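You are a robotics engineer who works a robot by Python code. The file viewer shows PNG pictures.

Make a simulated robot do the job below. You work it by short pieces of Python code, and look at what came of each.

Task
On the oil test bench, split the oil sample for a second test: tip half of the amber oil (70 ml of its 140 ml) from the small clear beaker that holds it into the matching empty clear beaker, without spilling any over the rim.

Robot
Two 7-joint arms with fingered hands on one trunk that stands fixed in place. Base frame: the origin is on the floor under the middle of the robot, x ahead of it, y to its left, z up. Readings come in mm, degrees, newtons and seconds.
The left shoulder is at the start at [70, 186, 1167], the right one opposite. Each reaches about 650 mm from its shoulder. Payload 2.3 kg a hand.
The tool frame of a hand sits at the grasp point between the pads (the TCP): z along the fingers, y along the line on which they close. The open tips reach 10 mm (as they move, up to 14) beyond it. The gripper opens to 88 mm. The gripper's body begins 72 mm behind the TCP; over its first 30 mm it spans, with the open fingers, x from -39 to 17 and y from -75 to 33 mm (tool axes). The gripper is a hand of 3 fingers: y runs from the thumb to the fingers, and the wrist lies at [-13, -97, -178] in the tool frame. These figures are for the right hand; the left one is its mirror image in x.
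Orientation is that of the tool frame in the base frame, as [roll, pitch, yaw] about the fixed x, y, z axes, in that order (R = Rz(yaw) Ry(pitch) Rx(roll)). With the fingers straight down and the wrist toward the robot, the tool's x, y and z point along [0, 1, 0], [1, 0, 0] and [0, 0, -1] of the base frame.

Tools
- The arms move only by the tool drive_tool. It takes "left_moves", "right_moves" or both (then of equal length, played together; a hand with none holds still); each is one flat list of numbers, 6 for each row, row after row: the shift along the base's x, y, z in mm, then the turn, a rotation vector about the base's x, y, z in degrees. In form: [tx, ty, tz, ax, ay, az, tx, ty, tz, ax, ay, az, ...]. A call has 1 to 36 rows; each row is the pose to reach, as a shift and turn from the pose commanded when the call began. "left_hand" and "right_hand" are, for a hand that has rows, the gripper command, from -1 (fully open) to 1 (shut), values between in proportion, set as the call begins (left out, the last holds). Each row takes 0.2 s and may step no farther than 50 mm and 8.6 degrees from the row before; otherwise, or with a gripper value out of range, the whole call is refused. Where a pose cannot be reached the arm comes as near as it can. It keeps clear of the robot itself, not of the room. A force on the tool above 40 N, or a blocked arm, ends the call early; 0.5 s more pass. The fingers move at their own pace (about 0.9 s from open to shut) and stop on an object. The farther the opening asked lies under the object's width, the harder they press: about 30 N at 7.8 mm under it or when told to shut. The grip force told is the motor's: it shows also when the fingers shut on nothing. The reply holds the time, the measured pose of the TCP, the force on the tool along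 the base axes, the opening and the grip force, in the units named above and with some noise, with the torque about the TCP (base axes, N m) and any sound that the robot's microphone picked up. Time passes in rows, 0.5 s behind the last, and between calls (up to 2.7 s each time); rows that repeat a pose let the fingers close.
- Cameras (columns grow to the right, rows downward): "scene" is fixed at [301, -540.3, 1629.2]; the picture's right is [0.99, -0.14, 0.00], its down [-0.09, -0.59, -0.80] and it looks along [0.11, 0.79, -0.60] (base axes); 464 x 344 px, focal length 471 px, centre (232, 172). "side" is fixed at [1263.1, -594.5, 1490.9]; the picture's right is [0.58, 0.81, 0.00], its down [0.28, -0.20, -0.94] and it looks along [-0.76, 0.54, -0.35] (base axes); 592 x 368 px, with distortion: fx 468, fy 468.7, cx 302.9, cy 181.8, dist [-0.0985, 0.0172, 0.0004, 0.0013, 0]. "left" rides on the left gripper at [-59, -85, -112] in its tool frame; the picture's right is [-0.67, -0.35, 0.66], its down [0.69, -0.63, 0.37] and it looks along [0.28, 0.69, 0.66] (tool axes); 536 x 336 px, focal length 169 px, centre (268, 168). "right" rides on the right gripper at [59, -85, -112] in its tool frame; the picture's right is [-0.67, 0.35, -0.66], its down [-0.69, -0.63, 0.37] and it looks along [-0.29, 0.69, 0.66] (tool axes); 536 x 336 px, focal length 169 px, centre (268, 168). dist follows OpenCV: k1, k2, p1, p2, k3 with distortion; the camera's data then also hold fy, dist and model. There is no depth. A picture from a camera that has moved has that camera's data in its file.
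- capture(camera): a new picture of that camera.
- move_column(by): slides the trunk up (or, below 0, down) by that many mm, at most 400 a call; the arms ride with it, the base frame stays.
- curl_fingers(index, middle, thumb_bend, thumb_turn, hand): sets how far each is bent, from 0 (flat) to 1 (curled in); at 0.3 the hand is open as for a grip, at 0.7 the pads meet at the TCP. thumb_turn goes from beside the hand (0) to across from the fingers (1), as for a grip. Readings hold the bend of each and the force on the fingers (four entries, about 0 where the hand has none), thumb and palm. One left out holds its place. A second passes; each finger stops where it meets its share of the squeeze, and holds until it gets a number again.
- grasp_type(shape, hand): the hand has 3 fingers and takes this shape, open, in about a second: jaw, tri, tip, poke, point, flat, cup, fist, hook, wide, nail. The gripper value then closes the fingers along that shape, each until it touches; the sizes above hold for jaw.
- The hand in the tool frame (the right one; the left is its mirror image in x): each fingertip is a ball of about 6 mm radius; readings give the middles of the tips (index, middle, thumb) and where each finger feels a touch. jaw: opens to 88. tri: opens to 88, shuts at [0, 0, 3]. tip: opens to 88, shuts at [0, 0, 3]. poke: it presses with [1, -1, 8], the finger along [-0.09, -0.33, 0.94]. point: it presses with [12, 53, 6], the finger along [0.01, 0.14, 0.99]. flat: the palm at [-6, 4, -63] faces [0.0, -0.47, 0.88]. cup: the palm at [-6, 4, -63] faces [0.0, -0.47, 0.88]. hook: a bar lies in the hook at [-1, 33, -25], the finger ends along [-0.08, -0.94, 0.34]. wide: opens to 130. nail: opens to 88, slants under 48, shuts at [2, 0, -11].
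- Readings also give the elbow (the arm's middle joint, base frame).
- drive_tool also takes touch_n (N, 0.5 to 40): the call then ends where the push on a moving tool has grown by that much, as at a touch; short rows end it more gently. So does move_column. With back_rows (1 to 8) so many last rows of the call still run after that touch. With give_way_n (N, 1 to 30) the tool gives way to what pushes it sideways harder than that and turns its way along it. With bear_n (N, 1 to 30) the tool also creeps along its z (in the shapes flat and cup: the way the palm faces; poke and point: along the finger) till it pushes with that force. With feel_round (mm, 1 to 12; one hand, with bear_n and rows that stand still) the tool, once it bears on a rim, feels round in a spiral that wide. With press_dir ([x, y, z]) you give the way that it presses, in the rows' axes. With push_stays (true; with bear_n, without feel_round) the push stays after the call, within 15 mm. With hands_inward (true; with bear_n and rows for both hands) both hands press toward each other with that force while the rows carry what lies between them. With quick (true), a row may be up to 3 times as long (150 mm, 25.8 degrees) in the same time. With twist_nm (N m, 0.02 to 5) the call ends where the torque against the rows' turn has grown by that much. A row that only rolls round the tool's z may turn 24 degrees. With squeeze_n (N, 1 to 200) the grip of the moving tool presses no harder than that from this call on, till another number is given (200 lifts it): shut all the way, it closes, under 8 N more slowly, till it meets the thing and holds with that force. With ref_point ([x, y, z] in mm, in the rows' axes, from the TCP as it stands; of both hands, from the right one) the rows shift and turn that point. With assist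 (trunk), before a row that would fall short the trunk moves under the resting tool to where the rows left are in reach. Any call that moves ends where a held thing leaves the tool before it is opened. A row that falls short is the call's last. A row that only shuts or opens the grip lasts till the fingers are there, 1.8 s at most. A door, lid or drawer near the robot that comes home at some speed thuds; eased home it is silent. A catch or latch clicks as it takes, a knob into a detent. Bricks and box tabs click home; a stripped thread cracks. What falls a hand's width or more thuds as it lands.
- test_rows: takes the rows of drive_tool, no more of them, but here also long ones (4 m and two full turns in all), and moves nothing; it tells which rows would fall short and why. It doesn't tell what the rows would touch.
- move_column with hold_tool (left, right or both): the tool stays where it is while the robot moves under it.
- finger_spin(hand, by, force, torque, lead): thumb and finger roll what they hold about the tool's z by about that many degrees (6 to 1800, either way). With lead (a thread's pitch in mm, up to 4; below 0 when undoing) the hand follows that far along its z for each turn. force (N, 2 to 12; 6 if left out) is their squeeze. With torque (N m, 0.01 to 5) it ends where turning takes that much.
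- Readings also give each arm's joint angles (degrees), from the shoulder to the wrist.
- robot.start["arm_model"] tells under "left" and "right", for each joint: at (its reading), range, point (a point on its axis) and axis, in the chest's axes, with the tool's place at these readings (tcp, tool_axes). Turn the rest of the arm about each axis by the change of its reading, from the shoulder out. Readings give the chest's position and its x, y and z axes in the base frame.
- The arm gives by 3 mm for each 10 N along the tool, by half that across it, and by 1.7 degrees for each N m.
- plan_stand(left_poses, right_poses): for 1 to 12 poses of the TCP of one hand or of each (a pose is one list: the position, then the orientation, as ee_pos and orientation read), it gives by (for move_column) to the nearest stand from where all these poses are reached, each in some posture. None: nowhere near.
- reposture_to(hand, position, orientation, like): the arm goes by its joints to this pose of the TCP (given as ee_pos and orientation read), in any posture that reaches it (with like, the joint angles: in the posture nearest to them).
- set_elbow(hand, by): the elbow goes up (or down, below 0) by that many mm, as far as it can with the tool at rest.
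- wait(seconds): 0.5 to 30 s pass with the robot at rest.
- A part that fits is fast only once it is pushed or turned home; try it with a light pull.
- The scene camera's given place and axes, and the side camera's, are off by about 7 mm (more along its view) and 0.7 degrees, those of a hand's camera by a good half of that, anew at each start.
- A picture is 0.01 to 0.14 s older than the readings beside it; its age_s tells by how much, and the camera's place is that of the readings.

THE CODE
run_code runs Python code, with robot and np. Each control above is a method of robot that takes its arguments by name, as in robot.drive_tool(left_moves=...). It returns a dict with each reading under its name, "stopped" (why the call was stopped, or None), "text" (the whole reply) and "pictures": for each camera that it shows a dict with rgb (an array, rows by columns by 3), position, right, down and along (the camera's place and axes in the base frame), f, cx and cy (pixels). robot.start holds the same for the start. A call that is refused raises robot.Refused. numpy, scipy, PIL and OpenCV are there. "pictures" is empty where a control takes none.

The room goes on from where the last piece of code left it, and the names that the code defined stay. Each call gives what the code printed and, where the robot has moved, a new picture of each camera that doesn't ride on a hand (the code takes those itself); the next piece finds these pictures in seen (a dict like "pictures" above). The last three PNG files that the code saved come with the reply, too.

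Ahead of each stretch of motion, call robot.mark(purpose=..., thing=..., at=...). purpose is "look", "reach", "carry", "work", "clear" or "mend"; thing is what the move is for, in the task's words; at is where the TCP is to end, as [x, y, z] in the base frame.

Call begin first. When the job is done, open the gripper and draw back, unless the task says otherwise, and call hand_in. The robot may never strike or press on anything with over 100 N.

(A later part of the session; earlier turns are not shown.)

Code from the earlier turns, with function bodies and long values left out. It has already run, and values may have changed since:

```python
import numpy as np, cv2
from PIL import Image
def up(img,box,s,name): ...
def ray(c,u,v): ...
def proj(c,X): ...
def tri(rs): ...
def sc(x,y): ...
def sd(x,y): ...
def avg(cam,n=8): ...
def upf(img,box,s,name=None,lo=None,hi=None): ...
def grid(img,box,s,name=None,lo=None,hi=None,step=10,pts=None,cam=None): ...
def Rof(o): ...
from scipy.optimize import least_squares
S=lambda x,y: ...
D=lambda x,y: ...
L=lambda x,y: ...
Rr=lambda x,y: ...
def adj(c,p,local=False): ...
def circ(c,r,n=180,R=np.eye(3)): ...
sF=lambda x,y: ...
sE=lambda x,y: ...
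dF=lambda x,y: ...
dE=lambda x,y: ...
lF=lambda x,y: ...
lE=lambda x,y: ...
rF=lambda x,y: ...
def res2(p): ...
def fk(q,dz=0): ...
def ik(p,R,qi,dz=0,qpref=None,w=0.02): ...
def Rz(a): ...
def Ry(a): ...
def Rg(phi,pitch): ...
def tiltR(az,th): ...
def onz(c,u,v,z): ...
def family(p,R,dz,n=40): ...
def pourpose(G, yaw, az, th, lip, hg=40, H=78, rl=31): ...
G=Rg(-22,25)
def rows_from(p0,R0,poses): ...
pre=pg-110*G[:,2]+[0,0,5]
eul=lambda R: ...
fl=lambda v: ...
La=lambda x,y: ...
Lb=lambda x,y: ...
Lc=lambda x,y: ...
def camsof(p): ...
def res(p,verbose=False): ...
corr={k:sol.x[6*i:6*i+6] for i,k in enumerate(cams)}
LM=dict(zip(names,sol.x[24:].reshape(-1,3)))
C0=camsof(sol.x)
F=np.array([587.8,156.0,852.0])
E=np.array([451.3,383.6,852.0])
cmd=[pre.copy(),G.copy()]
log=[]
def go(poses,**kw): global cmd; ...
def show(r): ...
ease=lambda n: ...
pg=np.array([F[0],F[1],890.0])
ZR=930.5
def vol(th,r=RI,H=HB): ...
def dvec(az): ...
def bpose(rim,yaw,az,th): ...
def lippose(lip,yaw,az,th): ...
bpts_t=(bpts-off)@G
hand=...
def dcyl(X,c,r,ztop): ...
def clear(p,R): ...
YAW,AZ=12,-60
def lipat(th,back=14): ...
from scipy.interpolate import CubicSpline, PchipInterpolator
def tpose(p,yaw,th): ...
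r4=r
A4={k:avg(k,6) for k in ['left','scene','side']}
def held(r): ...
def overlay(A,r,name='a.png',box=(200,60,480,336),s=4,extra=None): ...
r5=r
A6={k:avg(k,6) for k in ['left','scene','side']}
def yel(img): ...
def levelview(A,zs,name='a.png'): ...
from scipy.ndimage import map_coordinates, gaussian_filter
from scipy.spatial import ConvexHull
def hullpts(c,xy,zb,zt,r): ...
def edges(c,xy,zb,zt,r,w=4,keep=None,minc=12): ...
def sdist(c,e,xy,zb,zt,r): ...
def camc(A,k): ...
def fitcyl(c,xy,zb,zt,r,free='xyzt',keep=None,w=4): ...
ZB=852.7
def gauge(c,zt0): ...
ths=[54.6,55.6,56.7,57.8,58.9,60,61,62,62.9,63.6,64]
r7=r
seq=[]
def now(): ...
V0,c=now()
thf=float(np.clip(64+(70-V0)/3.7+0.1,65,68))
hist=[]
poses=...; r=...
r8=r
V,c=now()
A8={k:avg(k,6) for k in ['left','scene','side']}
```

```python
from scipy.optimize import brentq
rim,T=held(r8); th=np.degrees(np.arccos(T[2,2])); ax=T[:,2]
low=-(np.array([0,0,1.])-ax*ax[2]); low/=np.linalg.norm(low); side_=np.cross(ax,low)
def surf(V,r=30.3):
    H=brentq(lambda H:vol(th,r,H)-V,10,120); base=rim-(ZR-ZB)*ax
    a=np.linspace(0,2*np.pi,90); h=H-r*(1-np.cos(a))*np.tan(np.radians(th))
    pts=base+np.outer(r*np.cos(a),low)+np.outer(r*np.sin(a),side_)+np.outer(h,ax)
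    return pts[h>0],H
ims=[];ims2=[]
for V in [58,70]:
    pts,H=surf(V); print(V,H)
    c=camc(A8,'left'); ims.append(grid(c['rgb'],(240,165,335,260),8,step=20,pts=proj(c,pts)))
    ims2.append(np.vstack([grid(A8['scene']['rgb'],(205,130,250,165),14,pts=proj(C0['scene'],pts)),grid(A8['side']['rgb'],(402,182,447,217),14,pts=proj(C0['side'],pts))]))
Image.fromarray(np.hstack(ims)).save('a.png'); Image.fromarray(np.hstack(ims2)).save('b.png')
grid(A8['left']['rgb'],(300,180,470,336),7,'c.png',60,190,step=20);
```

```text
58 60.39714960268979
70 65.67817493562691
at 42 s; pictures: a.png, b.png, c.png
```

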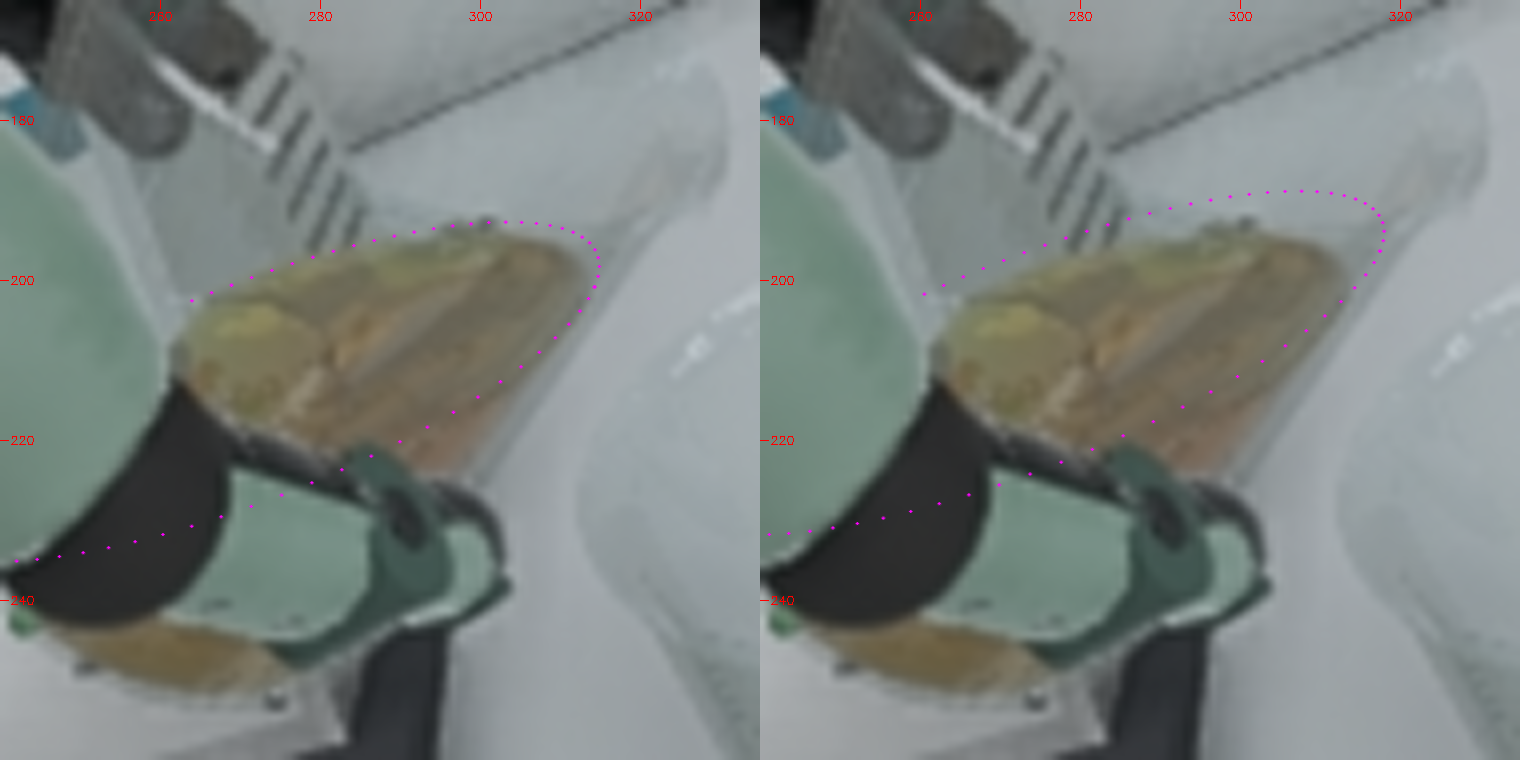

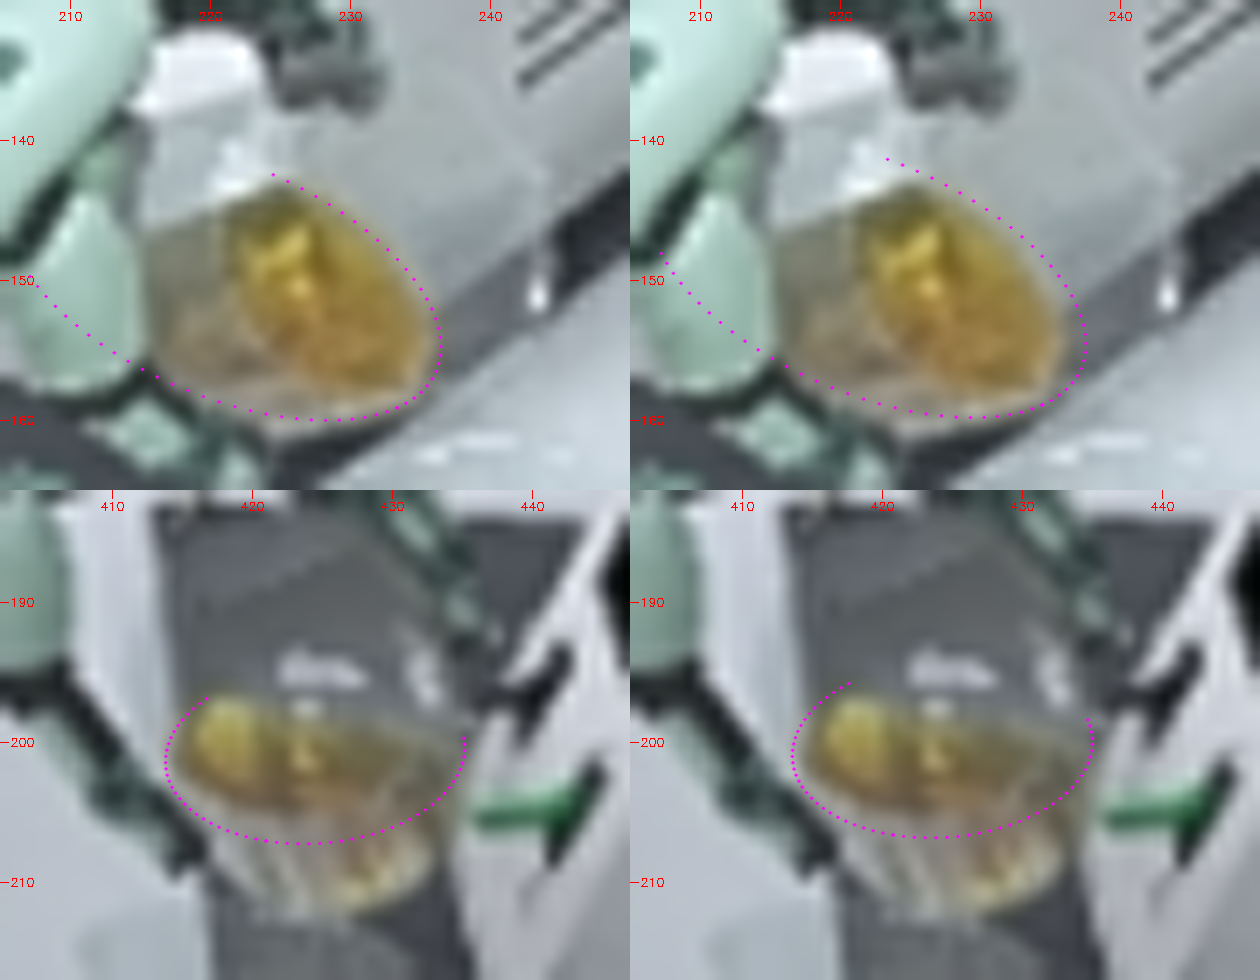

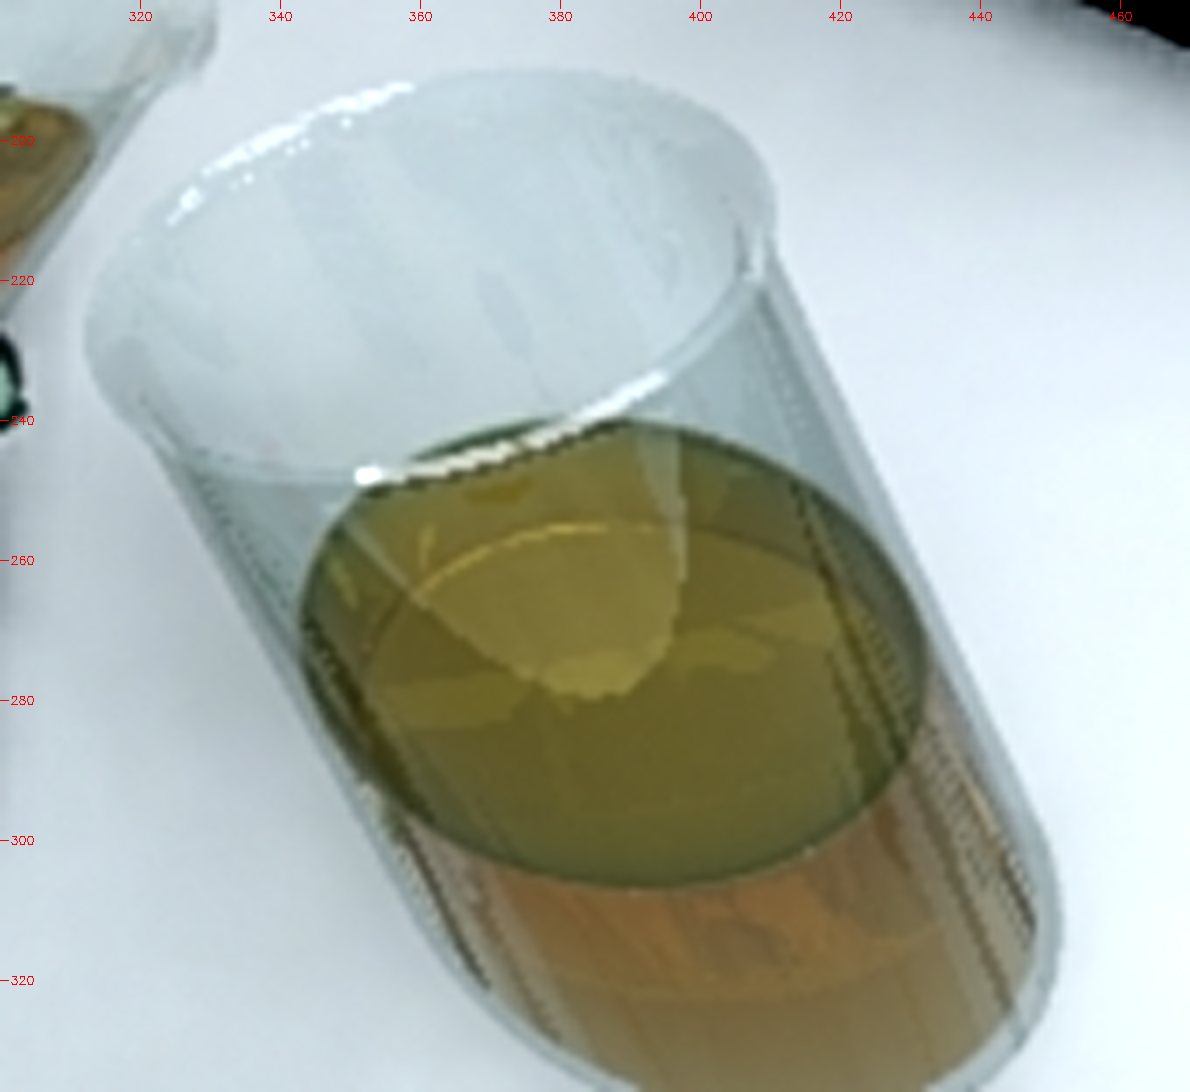

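```python
def surf2(r_,V,r=30.3):
    rim,T=held(r_); th=np.degrees(np.arccos(T[2,2])); ax=T[:,2]
    low=-(np.array([0,0,1.])-ax*ax[2]); low/=np.linalg.norm(low); side_=np.cross(ax,low)
    def v(H):
        x=np.linspace(-r,r,1001); h=np.clip(H-(r-x)*np.tan(np.radians(th)),0,ZR-ZB); return np.trapezoid(h*2*np.sqrt(r*r-x*x),x)/1000
    H=brentq(lambda H:v(H)-V,5,130); base=rim-(ZR-ZB)*ax
    a=np.linspace(0,2*np.pi,120); h=H-r*(1-np.cos(a))*np.tan(np.radians(th))
    pts=base+np.outer(r*np.cos(a),low)+np.outer(r*np.sin(a),side_)+np.outer(h,ax)
    return pts[(h>0)&(h<ZR-ZB)]
def row(c,r_,Vs):
    c=adj(c,corr['left']); return np.hstack([grid(c['rgb'],(245,160,345,230),7,step=20,pts=proj(c,surf2(r_,V))) for V in Vs])
Image.fromarray(np.vstack([row(A4['left'],r4,[125,140]),row(A6['left'],r5,[107,123])])).save('a.png')
Image.fromarray(np.vstack([row(seq[-1],r7,[76,92]),row(A8['left'],r8,[48,58])])).save('b.png')
# top-surface ellipse of the receiver, from picked points, against the rim in the same picture
Pc=lambda x,y:(300+x/7,180+y/7)
top=[Pc(*p) for p in [(300,630),(315,565),(360,495),(560,418),(640,420),(740,445),(830,500),(900,580),(930,665),(900,770),(820,845),(740,878),(650,888),(550,872),(460,832),(380,770),(325,700)]]
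rimp=[Pc(*p) for p in [(84,335),(100,265),(170,200),(280,125),(400,80),(520,65),(640,80),(730,125),(775,200),(770,245),(110,400)]]
c=camc(A8,'left')
def fitc(c,uv,p0,fix):
    def f(x):
        p=np.array(p0,float); p[[i for i in range(4) if i not in fix]]=x
        q=proj(c,circ(p[:3],p[3],720)); eq=ConvexHull(q).equations; return (np.array(uv)@eq[:,:2].T+eq[:,2]).max(1)
    s=least_squares(f,[p0[i] for i in range(4) if i not in fix],diff_step=1e-5); return s.x.round(2),np.std(s.fun).round(2)
for rr in [29.8,30.2,30.6]: print('top r',rr,fitc(c,top,[451,384,880,rr],[3]))
for rr in [33.8,34.2]: print('rim r',rr,fitc(c,rimp,[451,384,930,rr],[3]))
```

```text
top r 29.8 (array([452.69, 383.29, 879.85]), np.float64(0.54))
top r 30.2 (array([453.84, 384.5 , 878.14]), np.float64(0.54))
top r 30.6 (array([455.  , 385.71, 876.43]), np.float64(0.54))
rim r 33.8 (array([451.9 , 383.26, 930.4 ]), np.float64(0.43))
rim r 34.2 (array([452.91, 384.32, 929.49]), np.float64(0.43))
at 42 s; pictures: a.png, b.png
```

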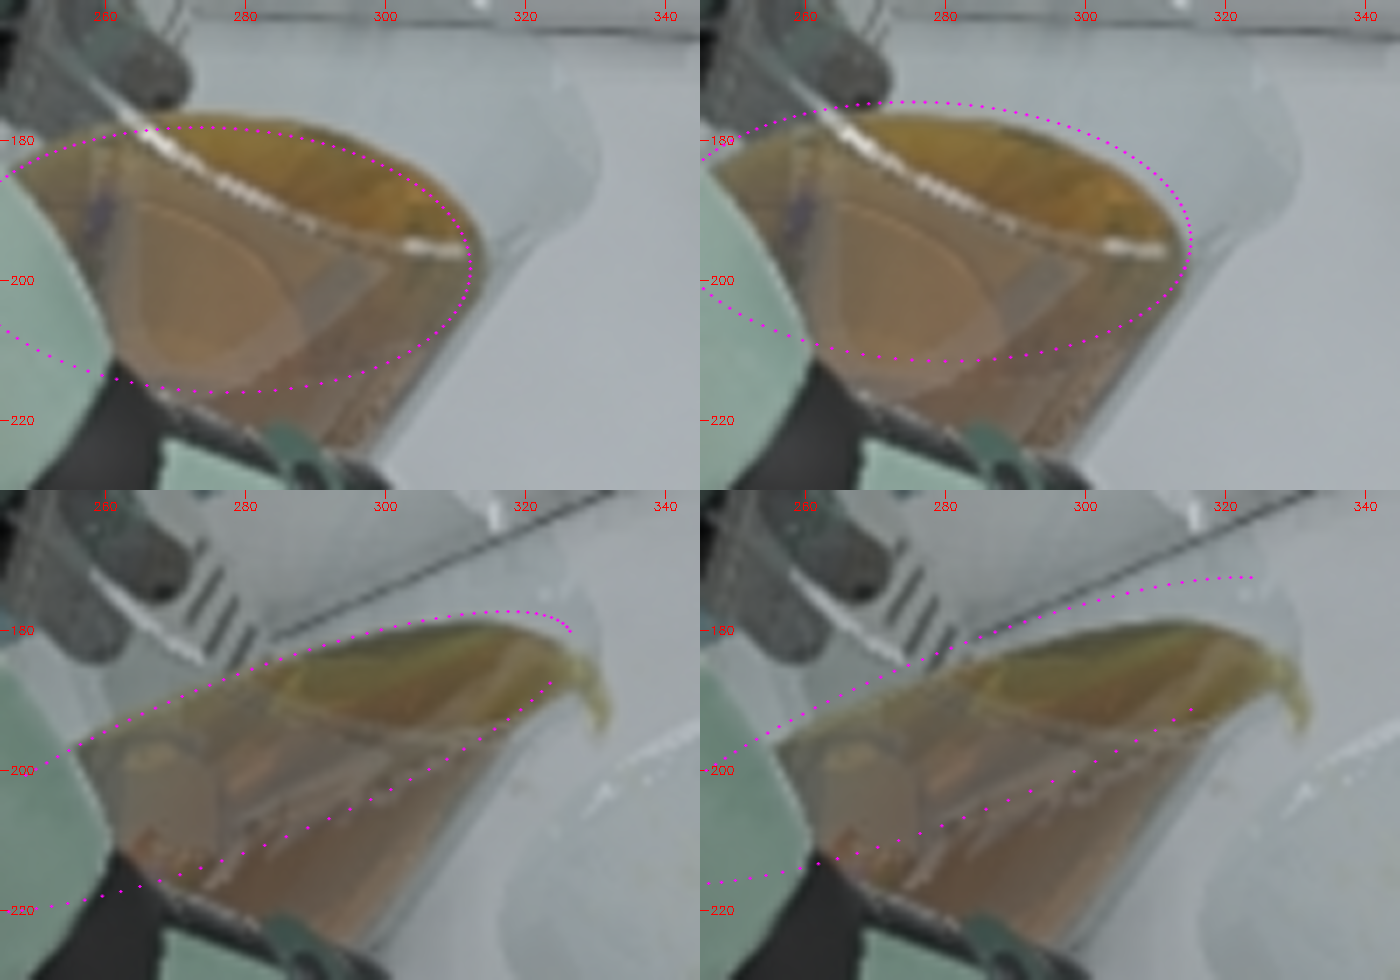

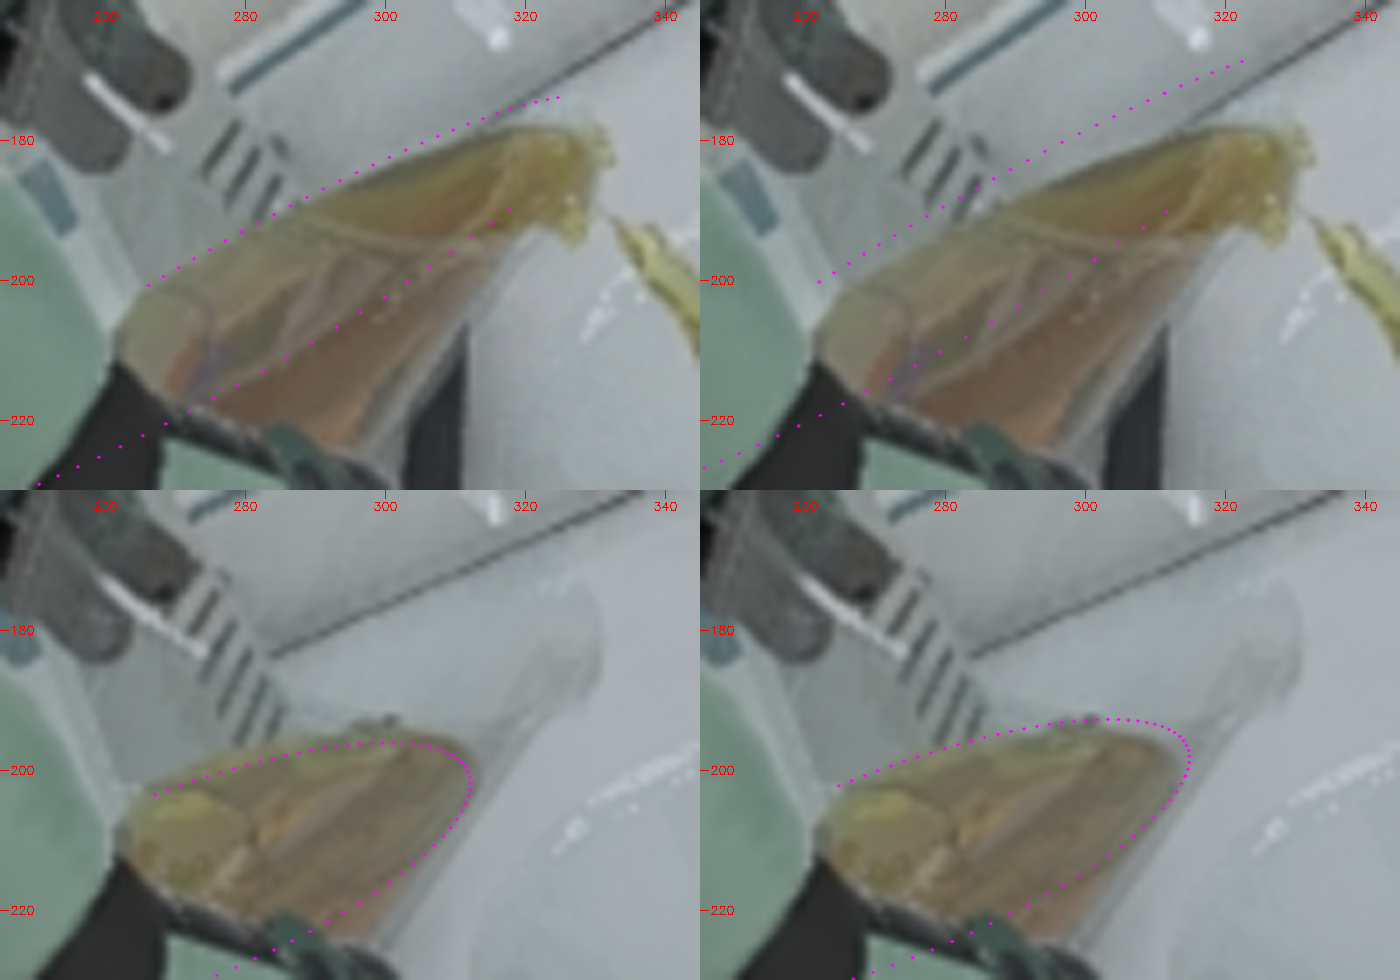

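```python
pc=cmd[0].copy(); thc=thf-13
Wb=np.array([[*pc,12,thc],[416,440,975,12,40],[411,441,995,12,22],[420,380,999,10,3],[462,295,992,6,0],[535,200,966,2,0],[583,158,922,0,0],[pg[0],pg[1],900,0,0]],float)
ds=np.sqrt(np.sum(np.diff(Wb[:,:3],axis=0)**2,1)+(2.5*np.diff(Wb[:,4]))**2); sB=np.r_[0,np.cumsum(ds)]
spb=PchipInterpolator(sB,Wb)
back=[tpose(w[:3],w[3],w[4]) for w in spb(ease(26)*sB[-1])]
print([tuple(float(x) for x in clear(*c)[:2]) for c in back[:14]])
assert min(min(clear(*c)[:2]) for c in back)>6
robot.mark(purpose='carry',thing='the first beaker, back to its place',at=fl(pg))
r=go(back); r9=r
A9={k:avg(k,4) for k in ['left']}
rim,T=held(r); c=camc(A9,'left')
pts=np.vstack([circ(rim,33.8,50,T),circ(rim-78.5*T[:,2],32.5,50,T)])
grid(c['rgb'],(200,100,400,300),5,'a.png',step=20,pts=proj(c,pts));
```

```text
[(7.8, 7.1), (10.0, 8.7), (13.4, 11.7), (17.7, 16.2), (21.7, 22.6), (25.6, 32.9), (26.5, 44.2), (22.7, 49.3), (23.1, 53.5), (26.7, 54.4), (27.7, 50.9), (26.9, 48.5), (24.7, 45.5), (37.4, 46.8)]
t: 48.6
left_ee_pos: [589.2, 157.5, 900.7]
left_orientation: [179.6, 64.8, 157.5]
left_wrist_force: [0.0, 1.2, -0.3]
left_ft_torque: [0.02, 0.0, 0.02]
left_grip_width: 54.9
left_gripper_force: 17.9
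left_shape: jaw
left_bend: [0.44, 0.44, 0.48, 0.99]
left_finger forces: [10.7, 5.5, 0.1, 0.0, 16.1, 0.0]
left_fingertips: [[-4.2, 34.8, 3.0], [9.3, 34.4, 2.7], [0.3, -35.5, 1.6]]
left_touch: [[-4.6, 32.0, 2.9], [8.5, 31.5, 2.2], [-1.3, -32.0, 1.3]]
left_joint angles: [73.7, 21.9, 61.3, 70.8, 1.0, 64.4, 17.1]
left_elbow: [277.9, 253.5, 1094.7]
left joints allow a turn about the tool's z of: [90.0, -130.0]
at 49 s; pictures: scene, side, a.png
```

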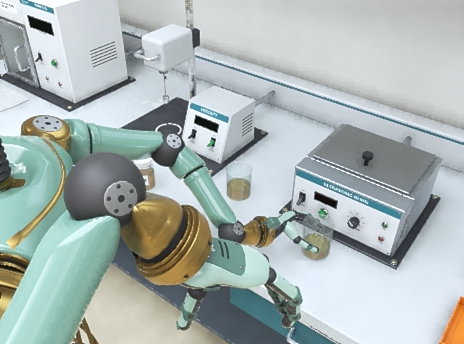

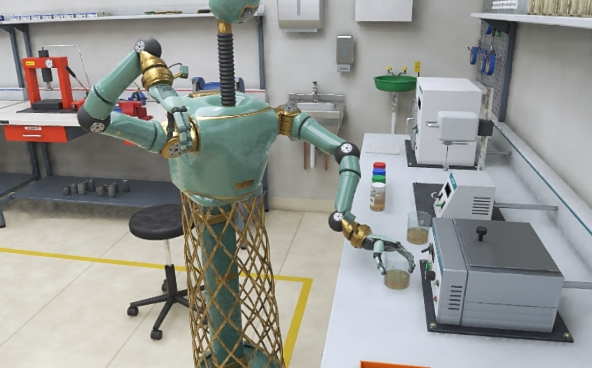

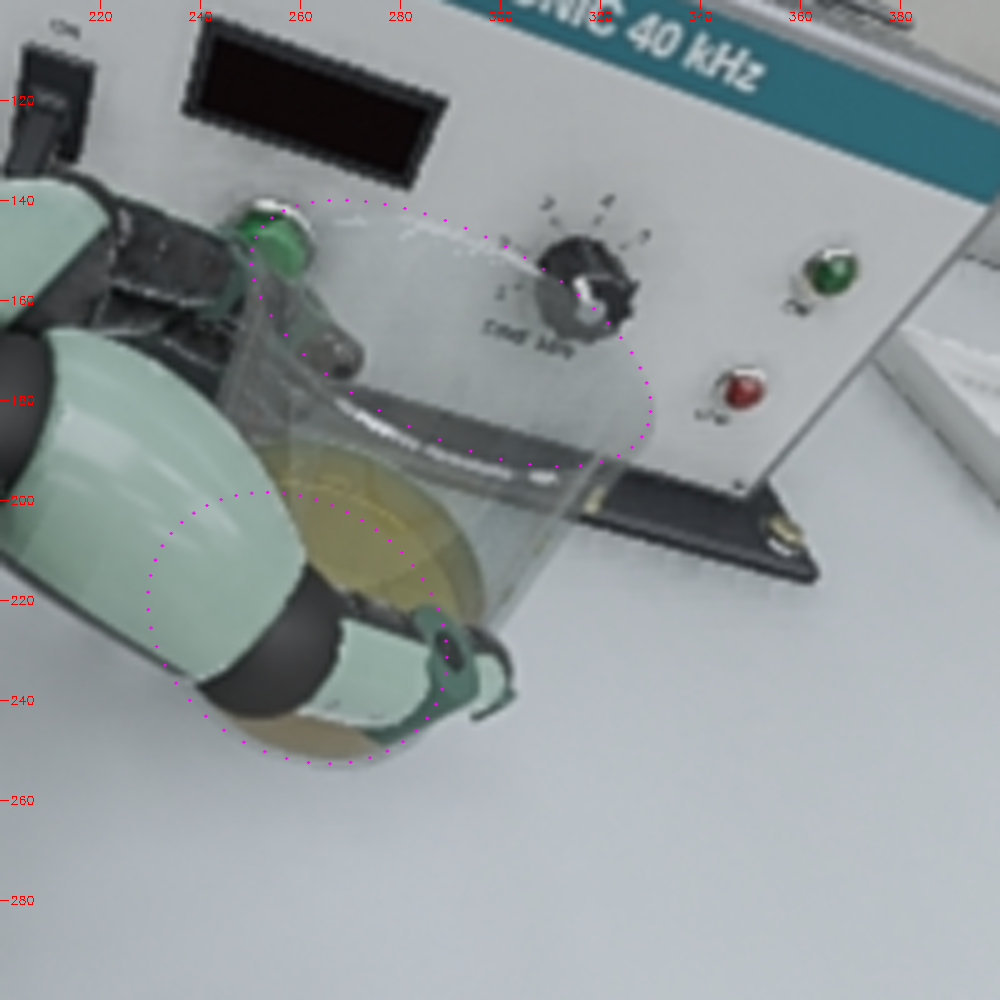

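```python
robot.mark(purpose='carry',thing='the first beaker, back to its place',at=fl(pg))
r=go([(np.array([pg[0],pg[1],z]),G) for z in [897,894,892,890.5,889.3,888.3]],touch_n=2.5)
r10=r
```

```text
STOPPED stopped in row 6 (left hand): the force on the tool changed by as much as was asked; the commanded pose now lies on the row's line, as far along as the tool got
t: 50.5
left_ee_pos: [587.4, 157.2, 891.3]
left_orientation: [179.3, 64.7, 157.3]
left_wrist_force: [-0.9, -1.7, -0.4]
left_ft_torque: [0.06, -0.04, -0.01]
left_grip_width: 55.2
left_gripper_force: 18.7
left_shape: jaw
left_bend: [0.44, 0.44, 0.48, 0.99]
left_finger forces: [10.4, 5.4, 0.0, 0.0, 16.1, 0.1]
left_fingertips: [[-4.2, 34.8, 3.0], [9.3, 34.4, 2.7], [-1.3, -35.8, 2.0]]
left_touch: [[-4.3, 31.9, 3.4], [7.6, 32.2, 2.6], [-0.6, -32.5, 2.2]]
left_joint angles: [72.0, 20.8, 60.9, 68.2, 0.0, 63.5, 18.5]
left_elbow: [275.5, 247.9, 1090.4]
left joints allow a turn about the tool's z of: [80.0, -130.0]
stopped in row 6 (left hand): the force on the tool changed by as much as was asked; the commanded pose now lies on the row's line, as far along as the tool got
at 51 s; pictures: scene, side
```

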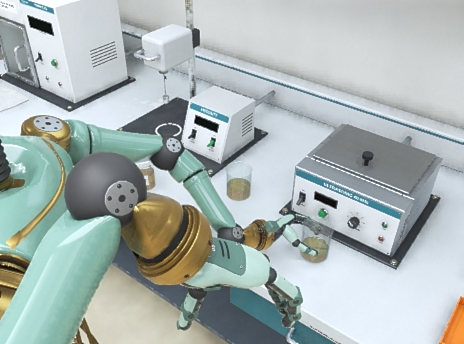

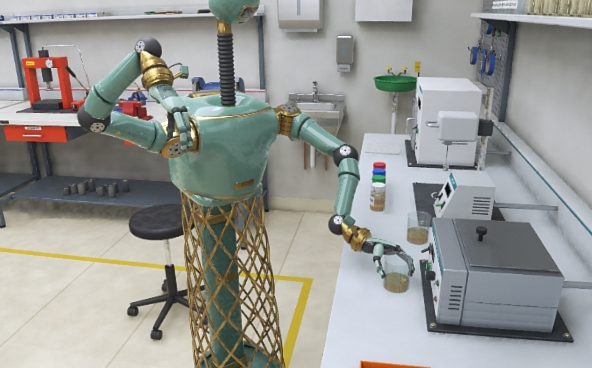

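```python
cmd=[np.array([pg[0],pg[1],891.0]),G.copy()]
robot.mark(purpose='clear',thing='the first beaker',at=fl(pre))
p_=cmd[0].copy()
r=go([(p_,G)]*3+[(p_+(pre-p_)*s,G) for s in ease(7)],left_hand=-1)
r11=r
A11={k:avg(k,8) for k in ['left','scene','side']}
for nm,xy,z in [('F',F[:2],872),('E',E[:2],880)]:
    for k in ['left','scene','side']:
        p,n,m=fitcyl(camc(A11,k),xy,ZB,z,30,'all',w=2.5); print(nm,k,p.round(2),'h',(p[3]-p[2]).round(2),n,round(m,2))
a=grid(A11['left']['rgb'],(280,170,380,270),8,step=20)
b=grid(A11['left']['rgb'],(100,90,200,190),8,step=20)
Image.fromarray(np.hstack([a,b])).save('a.png')
a=upf(A11['scene']['rgb'],(292,210,342,270),12); b=upf(A11['scene']['rgb'],(215,150,265,210),12)
c=upf(A11['side']['rgb'],(373,242,423,302),12); d=upf(A11['side']['rgb'],(395,198,445,258),12)
Image.fromarray(np.vstack([np.hstack([a,b]),np.hstack([c,d])])).save('b.png')
```

```text
t: 54.5
left_ee_pos: [498.0, 193.4, 938.9]
left_orientation: [179.6, 64.8, 157.5]
left_wrist_force: [-0.5, -0.8, -0.3]
left_ft_torque: [-0.01, 0.0, 0.0]
left_grip_width: 82.5
left_gripper_force: 0.1
left_shape: jaw
left_bend: [0.31, 0.3, 0.33, 0.97]
left_finger forces: [0.0, 0.1, 0.0, 0.0, 0.0, 0.0]
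left_fingertips: [[-6.8, 49.7, 3.0], [8.6, 50.0, 3.0], [-0.1, -49.4, 1.1]]
left_joint angles: [81.9, 43.1, 55.8, 111.9, -4.2, 83.7, 17.5]
left_elbow: [246.1, 327.3, 1129.4]
left joints allow a turn about the tool's z of: [280.0, -220.0]
F left [589.14 155.44 852.7  871.49  30.34] h 18.79 72 0.2
F scene [587.07 156.03 852.7  873.76  28.44] h 21.06 57 0.12
F side [587.36 157.05 852.7  872.01  28.97] h 19.31 48 0.09
E left [451.34 386.41 852.7  877.43  30.39] h 24.73 53 0.18
E scene [452.69 394.13 852.7  872.07  28.59] h 19.37 31 0.08
E side [450.48 386.04 852.7  878.44  28.77] h 25.74 42 0.09
at 54 s; pictures: scene, side, a.png, b.png
```

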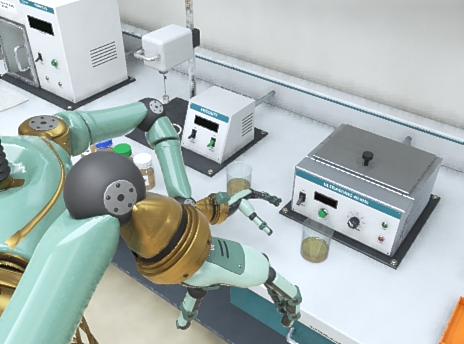

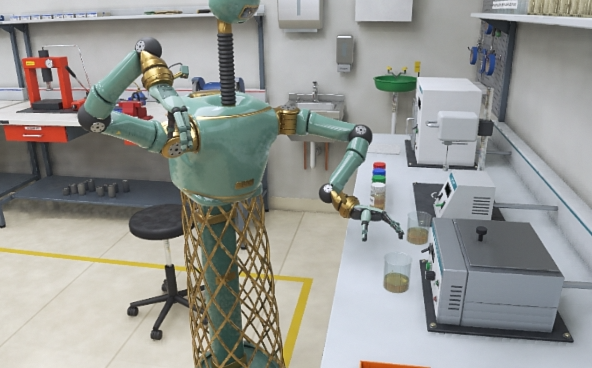

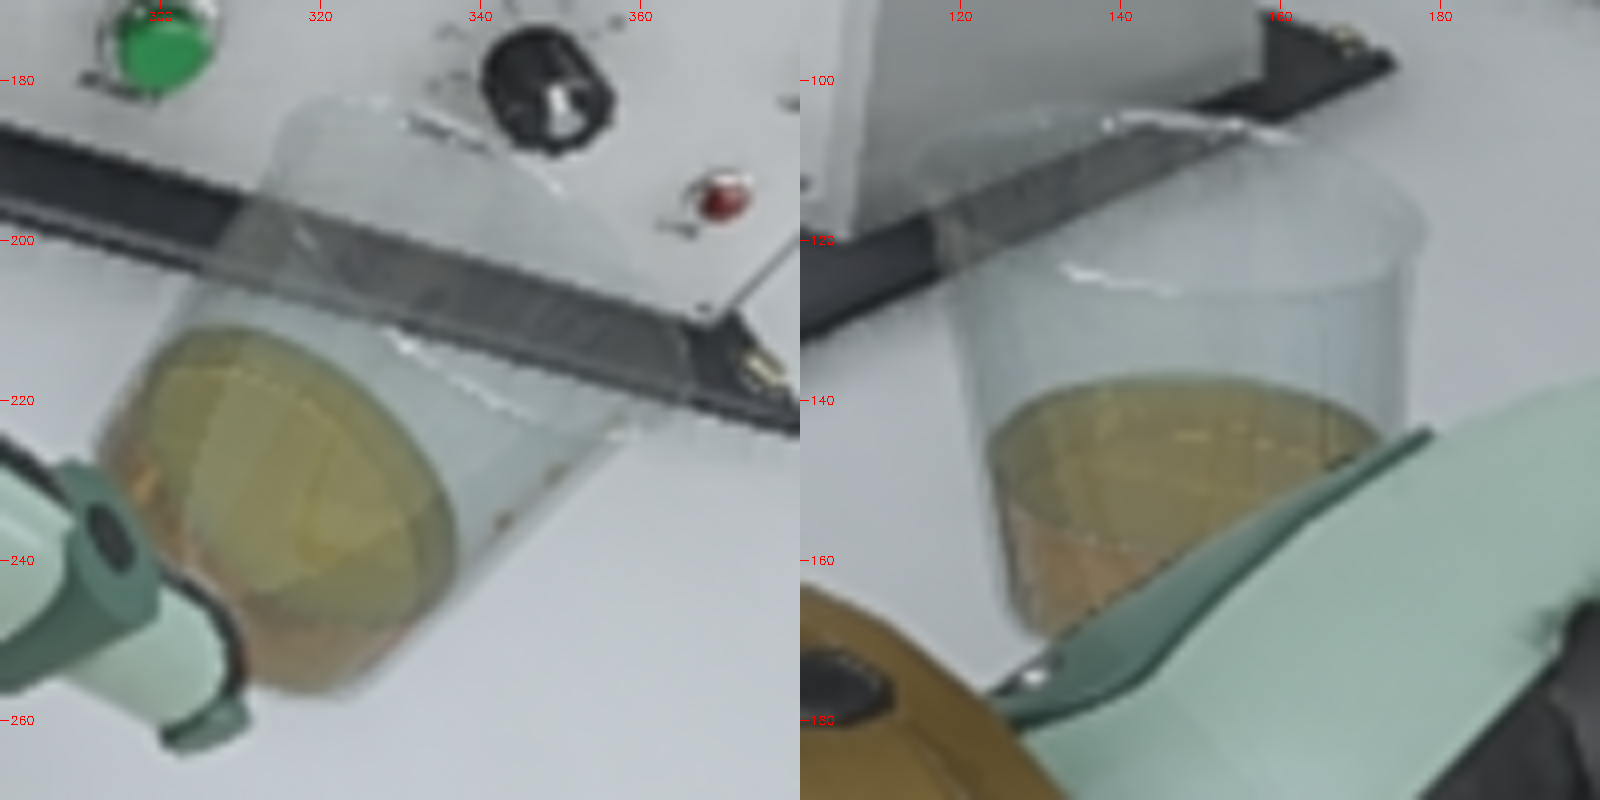

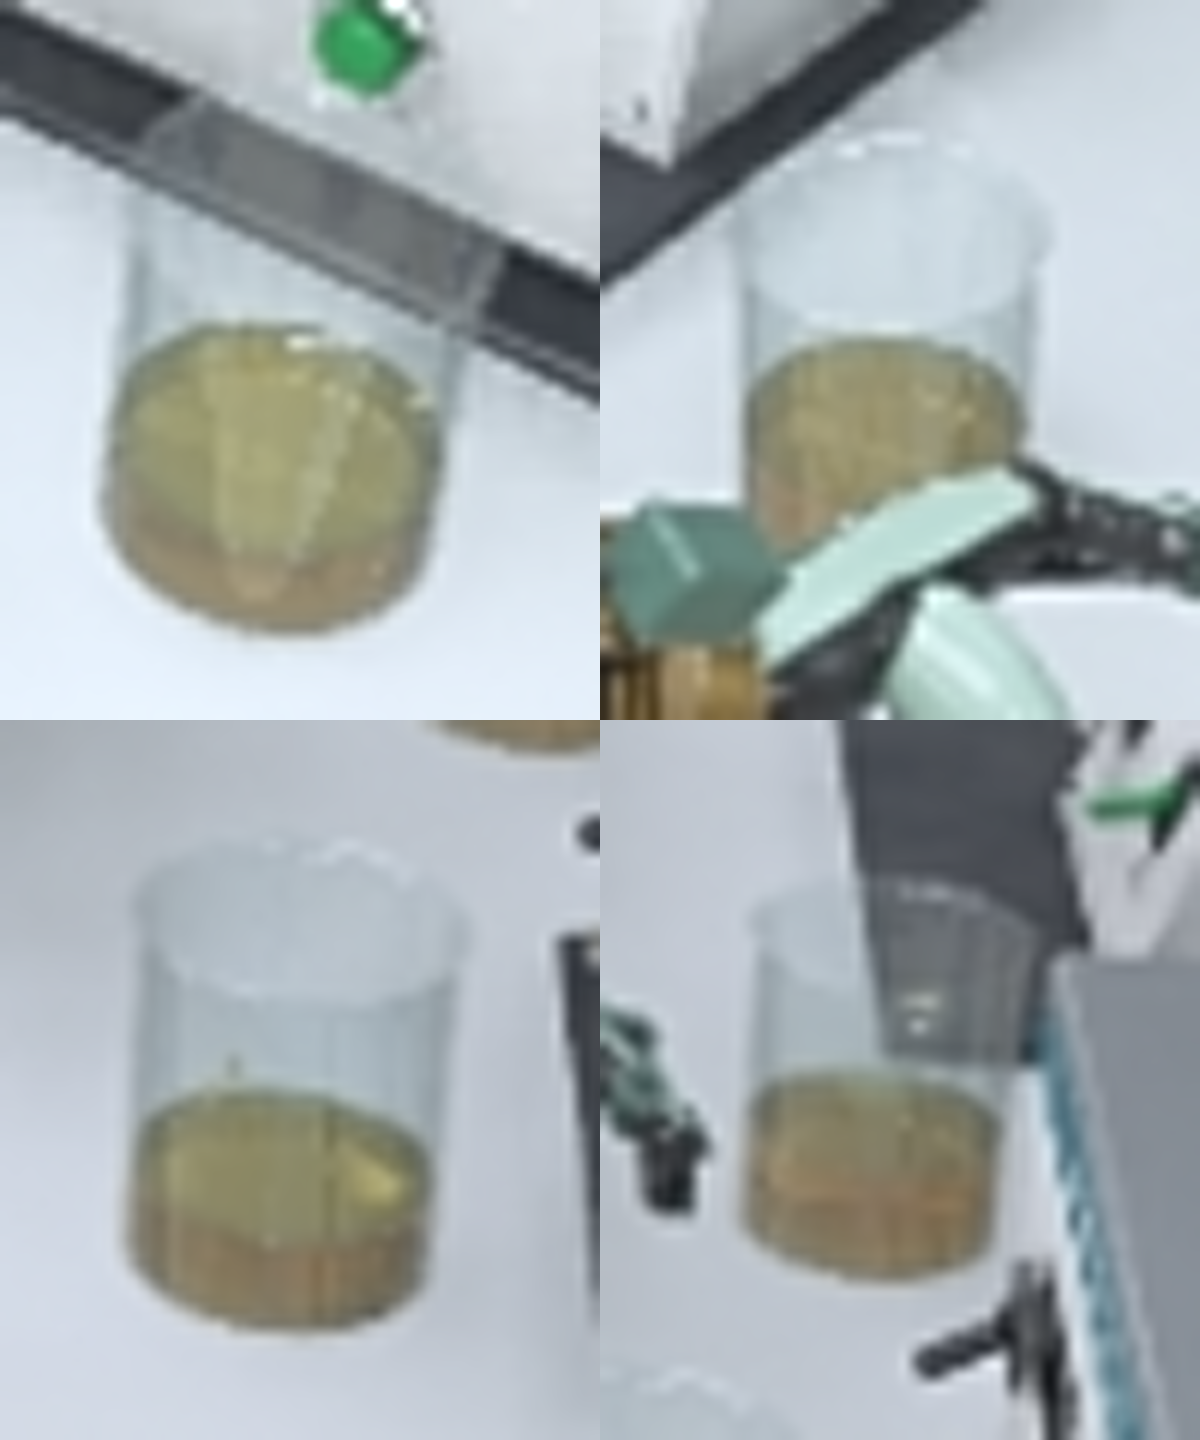

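```python
for rr in log:
    print(rr['t'],np.degrees(np.arccos(held(rr)[1][2,2])).round(2),end=' | ')
print()
F2=np.array([587.6,156.2,852.]); E1=np.array([451.2,384.2,852.])
handopen=np.array([[0,-50,1,8],[0,-52,-16,11],[0,-50,-32,10],[0,-45,-45,12],[0,-38,-65,16],[0,-30,-85,18],[-5,49,2,8],[9,51,3,8],[-4,52,-14,10],[12,54,-14,10],[-4,48,-32,10],[15,53,-32,10],[0,25,-70,16],[10,-20,-95,28],[13,-45,-115,45],[13,-97,-178,40],[-59,-85,-112,25]],float)
nb=np.array([1,1,0])/np.sqrt(2); ub=np.array([1,-1,0])/np.sqrt(2)
def dbox(X,a0,a1,b0,b1,z1):
    a=X@ub;b=X@nb; d=np.stack([np.maximum(a0-a,a-a1),np.maximum(b0-b,b-b1),X[:,2]-z1],1)
    return np.where((d>0).any(1),np.linalg.norm(np.clip(d,0,None),axis=1),d.max(1))
def room(X):
    return np.min([dbox(X,190,450,609,860,995),dbox(X,205,375,587,612,940),dbox(X,-230,-60,650,830,992),dcyl(X,LM['wcap'],28,941)],0)
def clr(p,R,H,cyls,withb=False):
    Hh=p+H[:,:3]@R.T; out=[(dcyl(Hh,c,34,ZR)-H[:,3]).min() for c in cyls]+[(room(Hh)-H[:,3]).min(),(Hh[:,2]-H[:,3]-852).min()]
    if withb:
        B=p+bpts_t@R.T; out+=[dcyl(B,c,34,ZR).min() for c in cyls]+[room(B).min()]
    return np.round(out,0)
PH2=5; Y2=PH2+22
G2=Rz(Y2)@G; pg2=np.array([E1[0],E1[1],890.0]); pre2=pg2-75*G2[:,2]
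Wr=np.array([[*cmd[0],0],[430,250,942,10],[385,325,936,22],[*pre2,Y2],[*(pg2-40*G2[:,2]),Y2],[*pg2,Y2]],float)
sR=np.r_[0,np.cumsum(np.linalg.norm(np.diff(Wr[:,:3],axis=0),axis=1))]
spr=PchipInterpolator(sR,Wr)
reach=[(w[:3],Rz(w[3])@G) for w in spr(ease(18)*sR[-1])]
q=np.array(r11['left_joint angles'])
for p,R in reach:
    q,e=ik(p,R,q); print(p.round(0),clr(p,R,handopen,[E1,F2]),q.round(0),round(e,1))
YAW2,AZ2=20,-52
def lip2(th,back=9):
    t=np.radians(th); return np.array([F2[0],F2[1],ZR])-back*dvec(AZ2)+[0,0,(34-back)/np.tan(t)+(2.5+7)/np.sin(t)]
pp2=[]
for th in [40,48,56,62,66]:
    p,R=lippose(lip2(th),YAW2,AZ2,th); q,e=ik(p,R,q); pp2.append((p,R)); print(th,p.round(0),clr(p,R,hand,[F2],True),q.round(0),round(e,1))
print(robot.test_rows(left_moves=rows_from(*cmd,reach+[(np.array([470,320,980.]),G2)]+pp2))['text'])
```

```text
6.5 0.0 | 8.2 0.0 | 13.7 23.78 | 18.3 53.93 | 27.5 63.92 | 32.4 67.53 | 42.0 54.75 | 48.6 0.2 | 50.5 0.36 | 54.5 0.2 | 
[496. 194. 942.] [88. 68. 45. 73.] [ 82.  43.  56. 112.  -4.  83.  17.] 0.0
[490. 198. 942.] [83. 74. 49. 73.] [ 82.  44.  56. 113.  -4.  85.  18.] 0.0
[480. 205. 942.] [75. 83. 56. 73.] [ 82.  46.  55. 116.  -5.  87.  18.] 0.0
[467. 214. 942.] [66. 94. 67. 73.] [ 81.  48.  55. 119.  -5.  90.  19.] 0.0
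[453. 226. 942.] [ 56. 108.  82.  73.] [ 81.  50.  54. 122.  -6.  93.  20.] 0.0
[438. 241. 942.] [ 44. 123. 101.  73.] [ 80.  53.  53. 125.  -7.  96.  21.] 0.0
[422. 259. 942.] [ 34. 140. 123.  72.] [ 79.  56.  52. 128.  -9.  99.  22.] 0.0
[405. 281. 941.] [ 25. 160. 144.  71.] [ 78.  60.  50. 130. -10. 102.  24.] 0.0
[391. 304. 938.] [ 23. 180. 121.  69.] [ 78.  64.  49. 131. -11. 103.  25.] 0.0
[385. 329. 936.] [ 22. 194. 101.  66.] [ 78.  67.  48. 130. -11. 101.  26.] 0.0
[384. 359. 930.] [ 29. 210.  82.  60.] [ 78.  71.  48. 126. -11.  96.  27.] 0.0
[383. 378. 922.] [ 38. 221.  68.  53.] [ 78.  73.  48. 123. -11.  92.  29.] 0.0
[399. 380. 913.] [ 28. 211.  67.  44.] [ 77.  69.  49. 117.  -9.  90.  30.] 0.0
[419. 381. 905.] [ 15. 198.  61.  36.] [ 76.  65.  50. 111.  -7.  87.  31.] 0.0
[433. 383. 899.] [  9. 190.  58.  29.] [ 76.  62.  51. 106.  -5.  85.  32.] 0.0
[443. 383. 894.] [  7. 184.  56.  24.] [ 75.  60.  51. 102.  -4.  83.  32.] 0.0
[449. 384. 891.] [  7. 180.  56.  22.] [ 75.  58.  52. 100.  -3.  82.  32.] 0.0
[451. 384. 890.] [  7. 179.  57.  21.] [74. 58. 52. 99. -3. 81. 32.] 0.0
40 [552. 202. 963.] [ 7. 36. 83.  7. 18.] [ 85.  13.  62.  72.  28.  98. -24.] 0.0
48 [551. 203. 961.] [ 6. 38. 78.  7. 18.] [ 85.  10.  60.  67.  29.  99. -31.] 0.0
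56 [551. 203. 961.] [ 8. 41. 76.  7. 18.] [ 84.   7.  58.  62.  30.  99. -38.] 0.0
62 [551. 203. 962.] [ 9. 41. 75.  7. 18.] [ 84.   4.  56.  58.  31.  99. -44.] 0.0
66 [552. 202. 963.] [10. 41. 75.  7. 18.] [ 83.   2.  55.  55.  32.  99. -48.] 0.0
every row is in reach
left fingertips at the last pose, as now bent (base frame): [[574.0, 232.0, 995.0], [561.0, 241.0, 994.0], [536.0, 171.0, 926.0]]
at 54 s; pictures: scene, side
```

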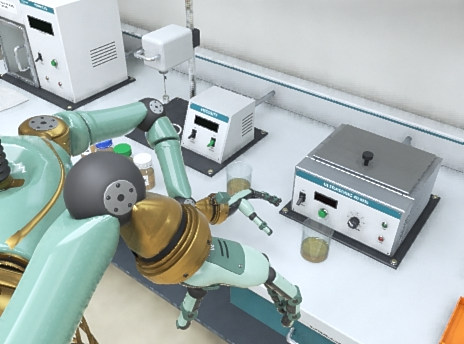

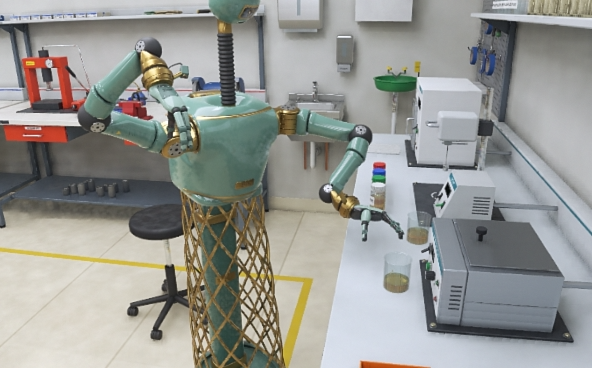

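```python
robot.mark(purpose='mend',thing='the second beaker, to tip 10 ml of oil back',at=fl(pg2))
r=go(reach); r12=r
A12={k:avg(k,6) for k in ['left']}
c=camc(A12,'left')
pts=np.vstack([circ([*E1[:2],852],32.5,60),circ([*E1[:2],930.5],33.8,60),circ([*E1[:2],880],30,60)])
grid(c['rgb'],(200,100,400,300),5,'a.png',step=20,pts=proj(c,pts));
```

```text
t: 58.5
left_ee_pos: [451.3, 384.1, 888.3]
left_orientation: [-180.0, 64.9, -175.3]
left_wrist_force: [-0.5, 0.0, 0.0]
left_ft_torque: [0.0, 0.01, 0.01]
left_grip_width: 82.5
left_gripper_force: 0.1
left_shape: jaw
left_bend: [0.31, 0.3, 0.33, 0.97]
left_finger forces: [0.1, 0.1, 0.0, 0.0, 0.0, 0.1]
left_fingertips: [[-6.8, 49.7, 3.0], [8.6, 50.0, 3.0], [-0.1, -49.4, 1.1]]
left_joint angles: [75.4, 58.3, 50.1, 100.0, -3.4, 81.6, 33.3]
left_elbow: [198.9, 370.3, 1119.5]
left joints allow a turn about the tool's z of: [320.0, -150.0]
at 58 s; pictures: scene, side, a.png
```

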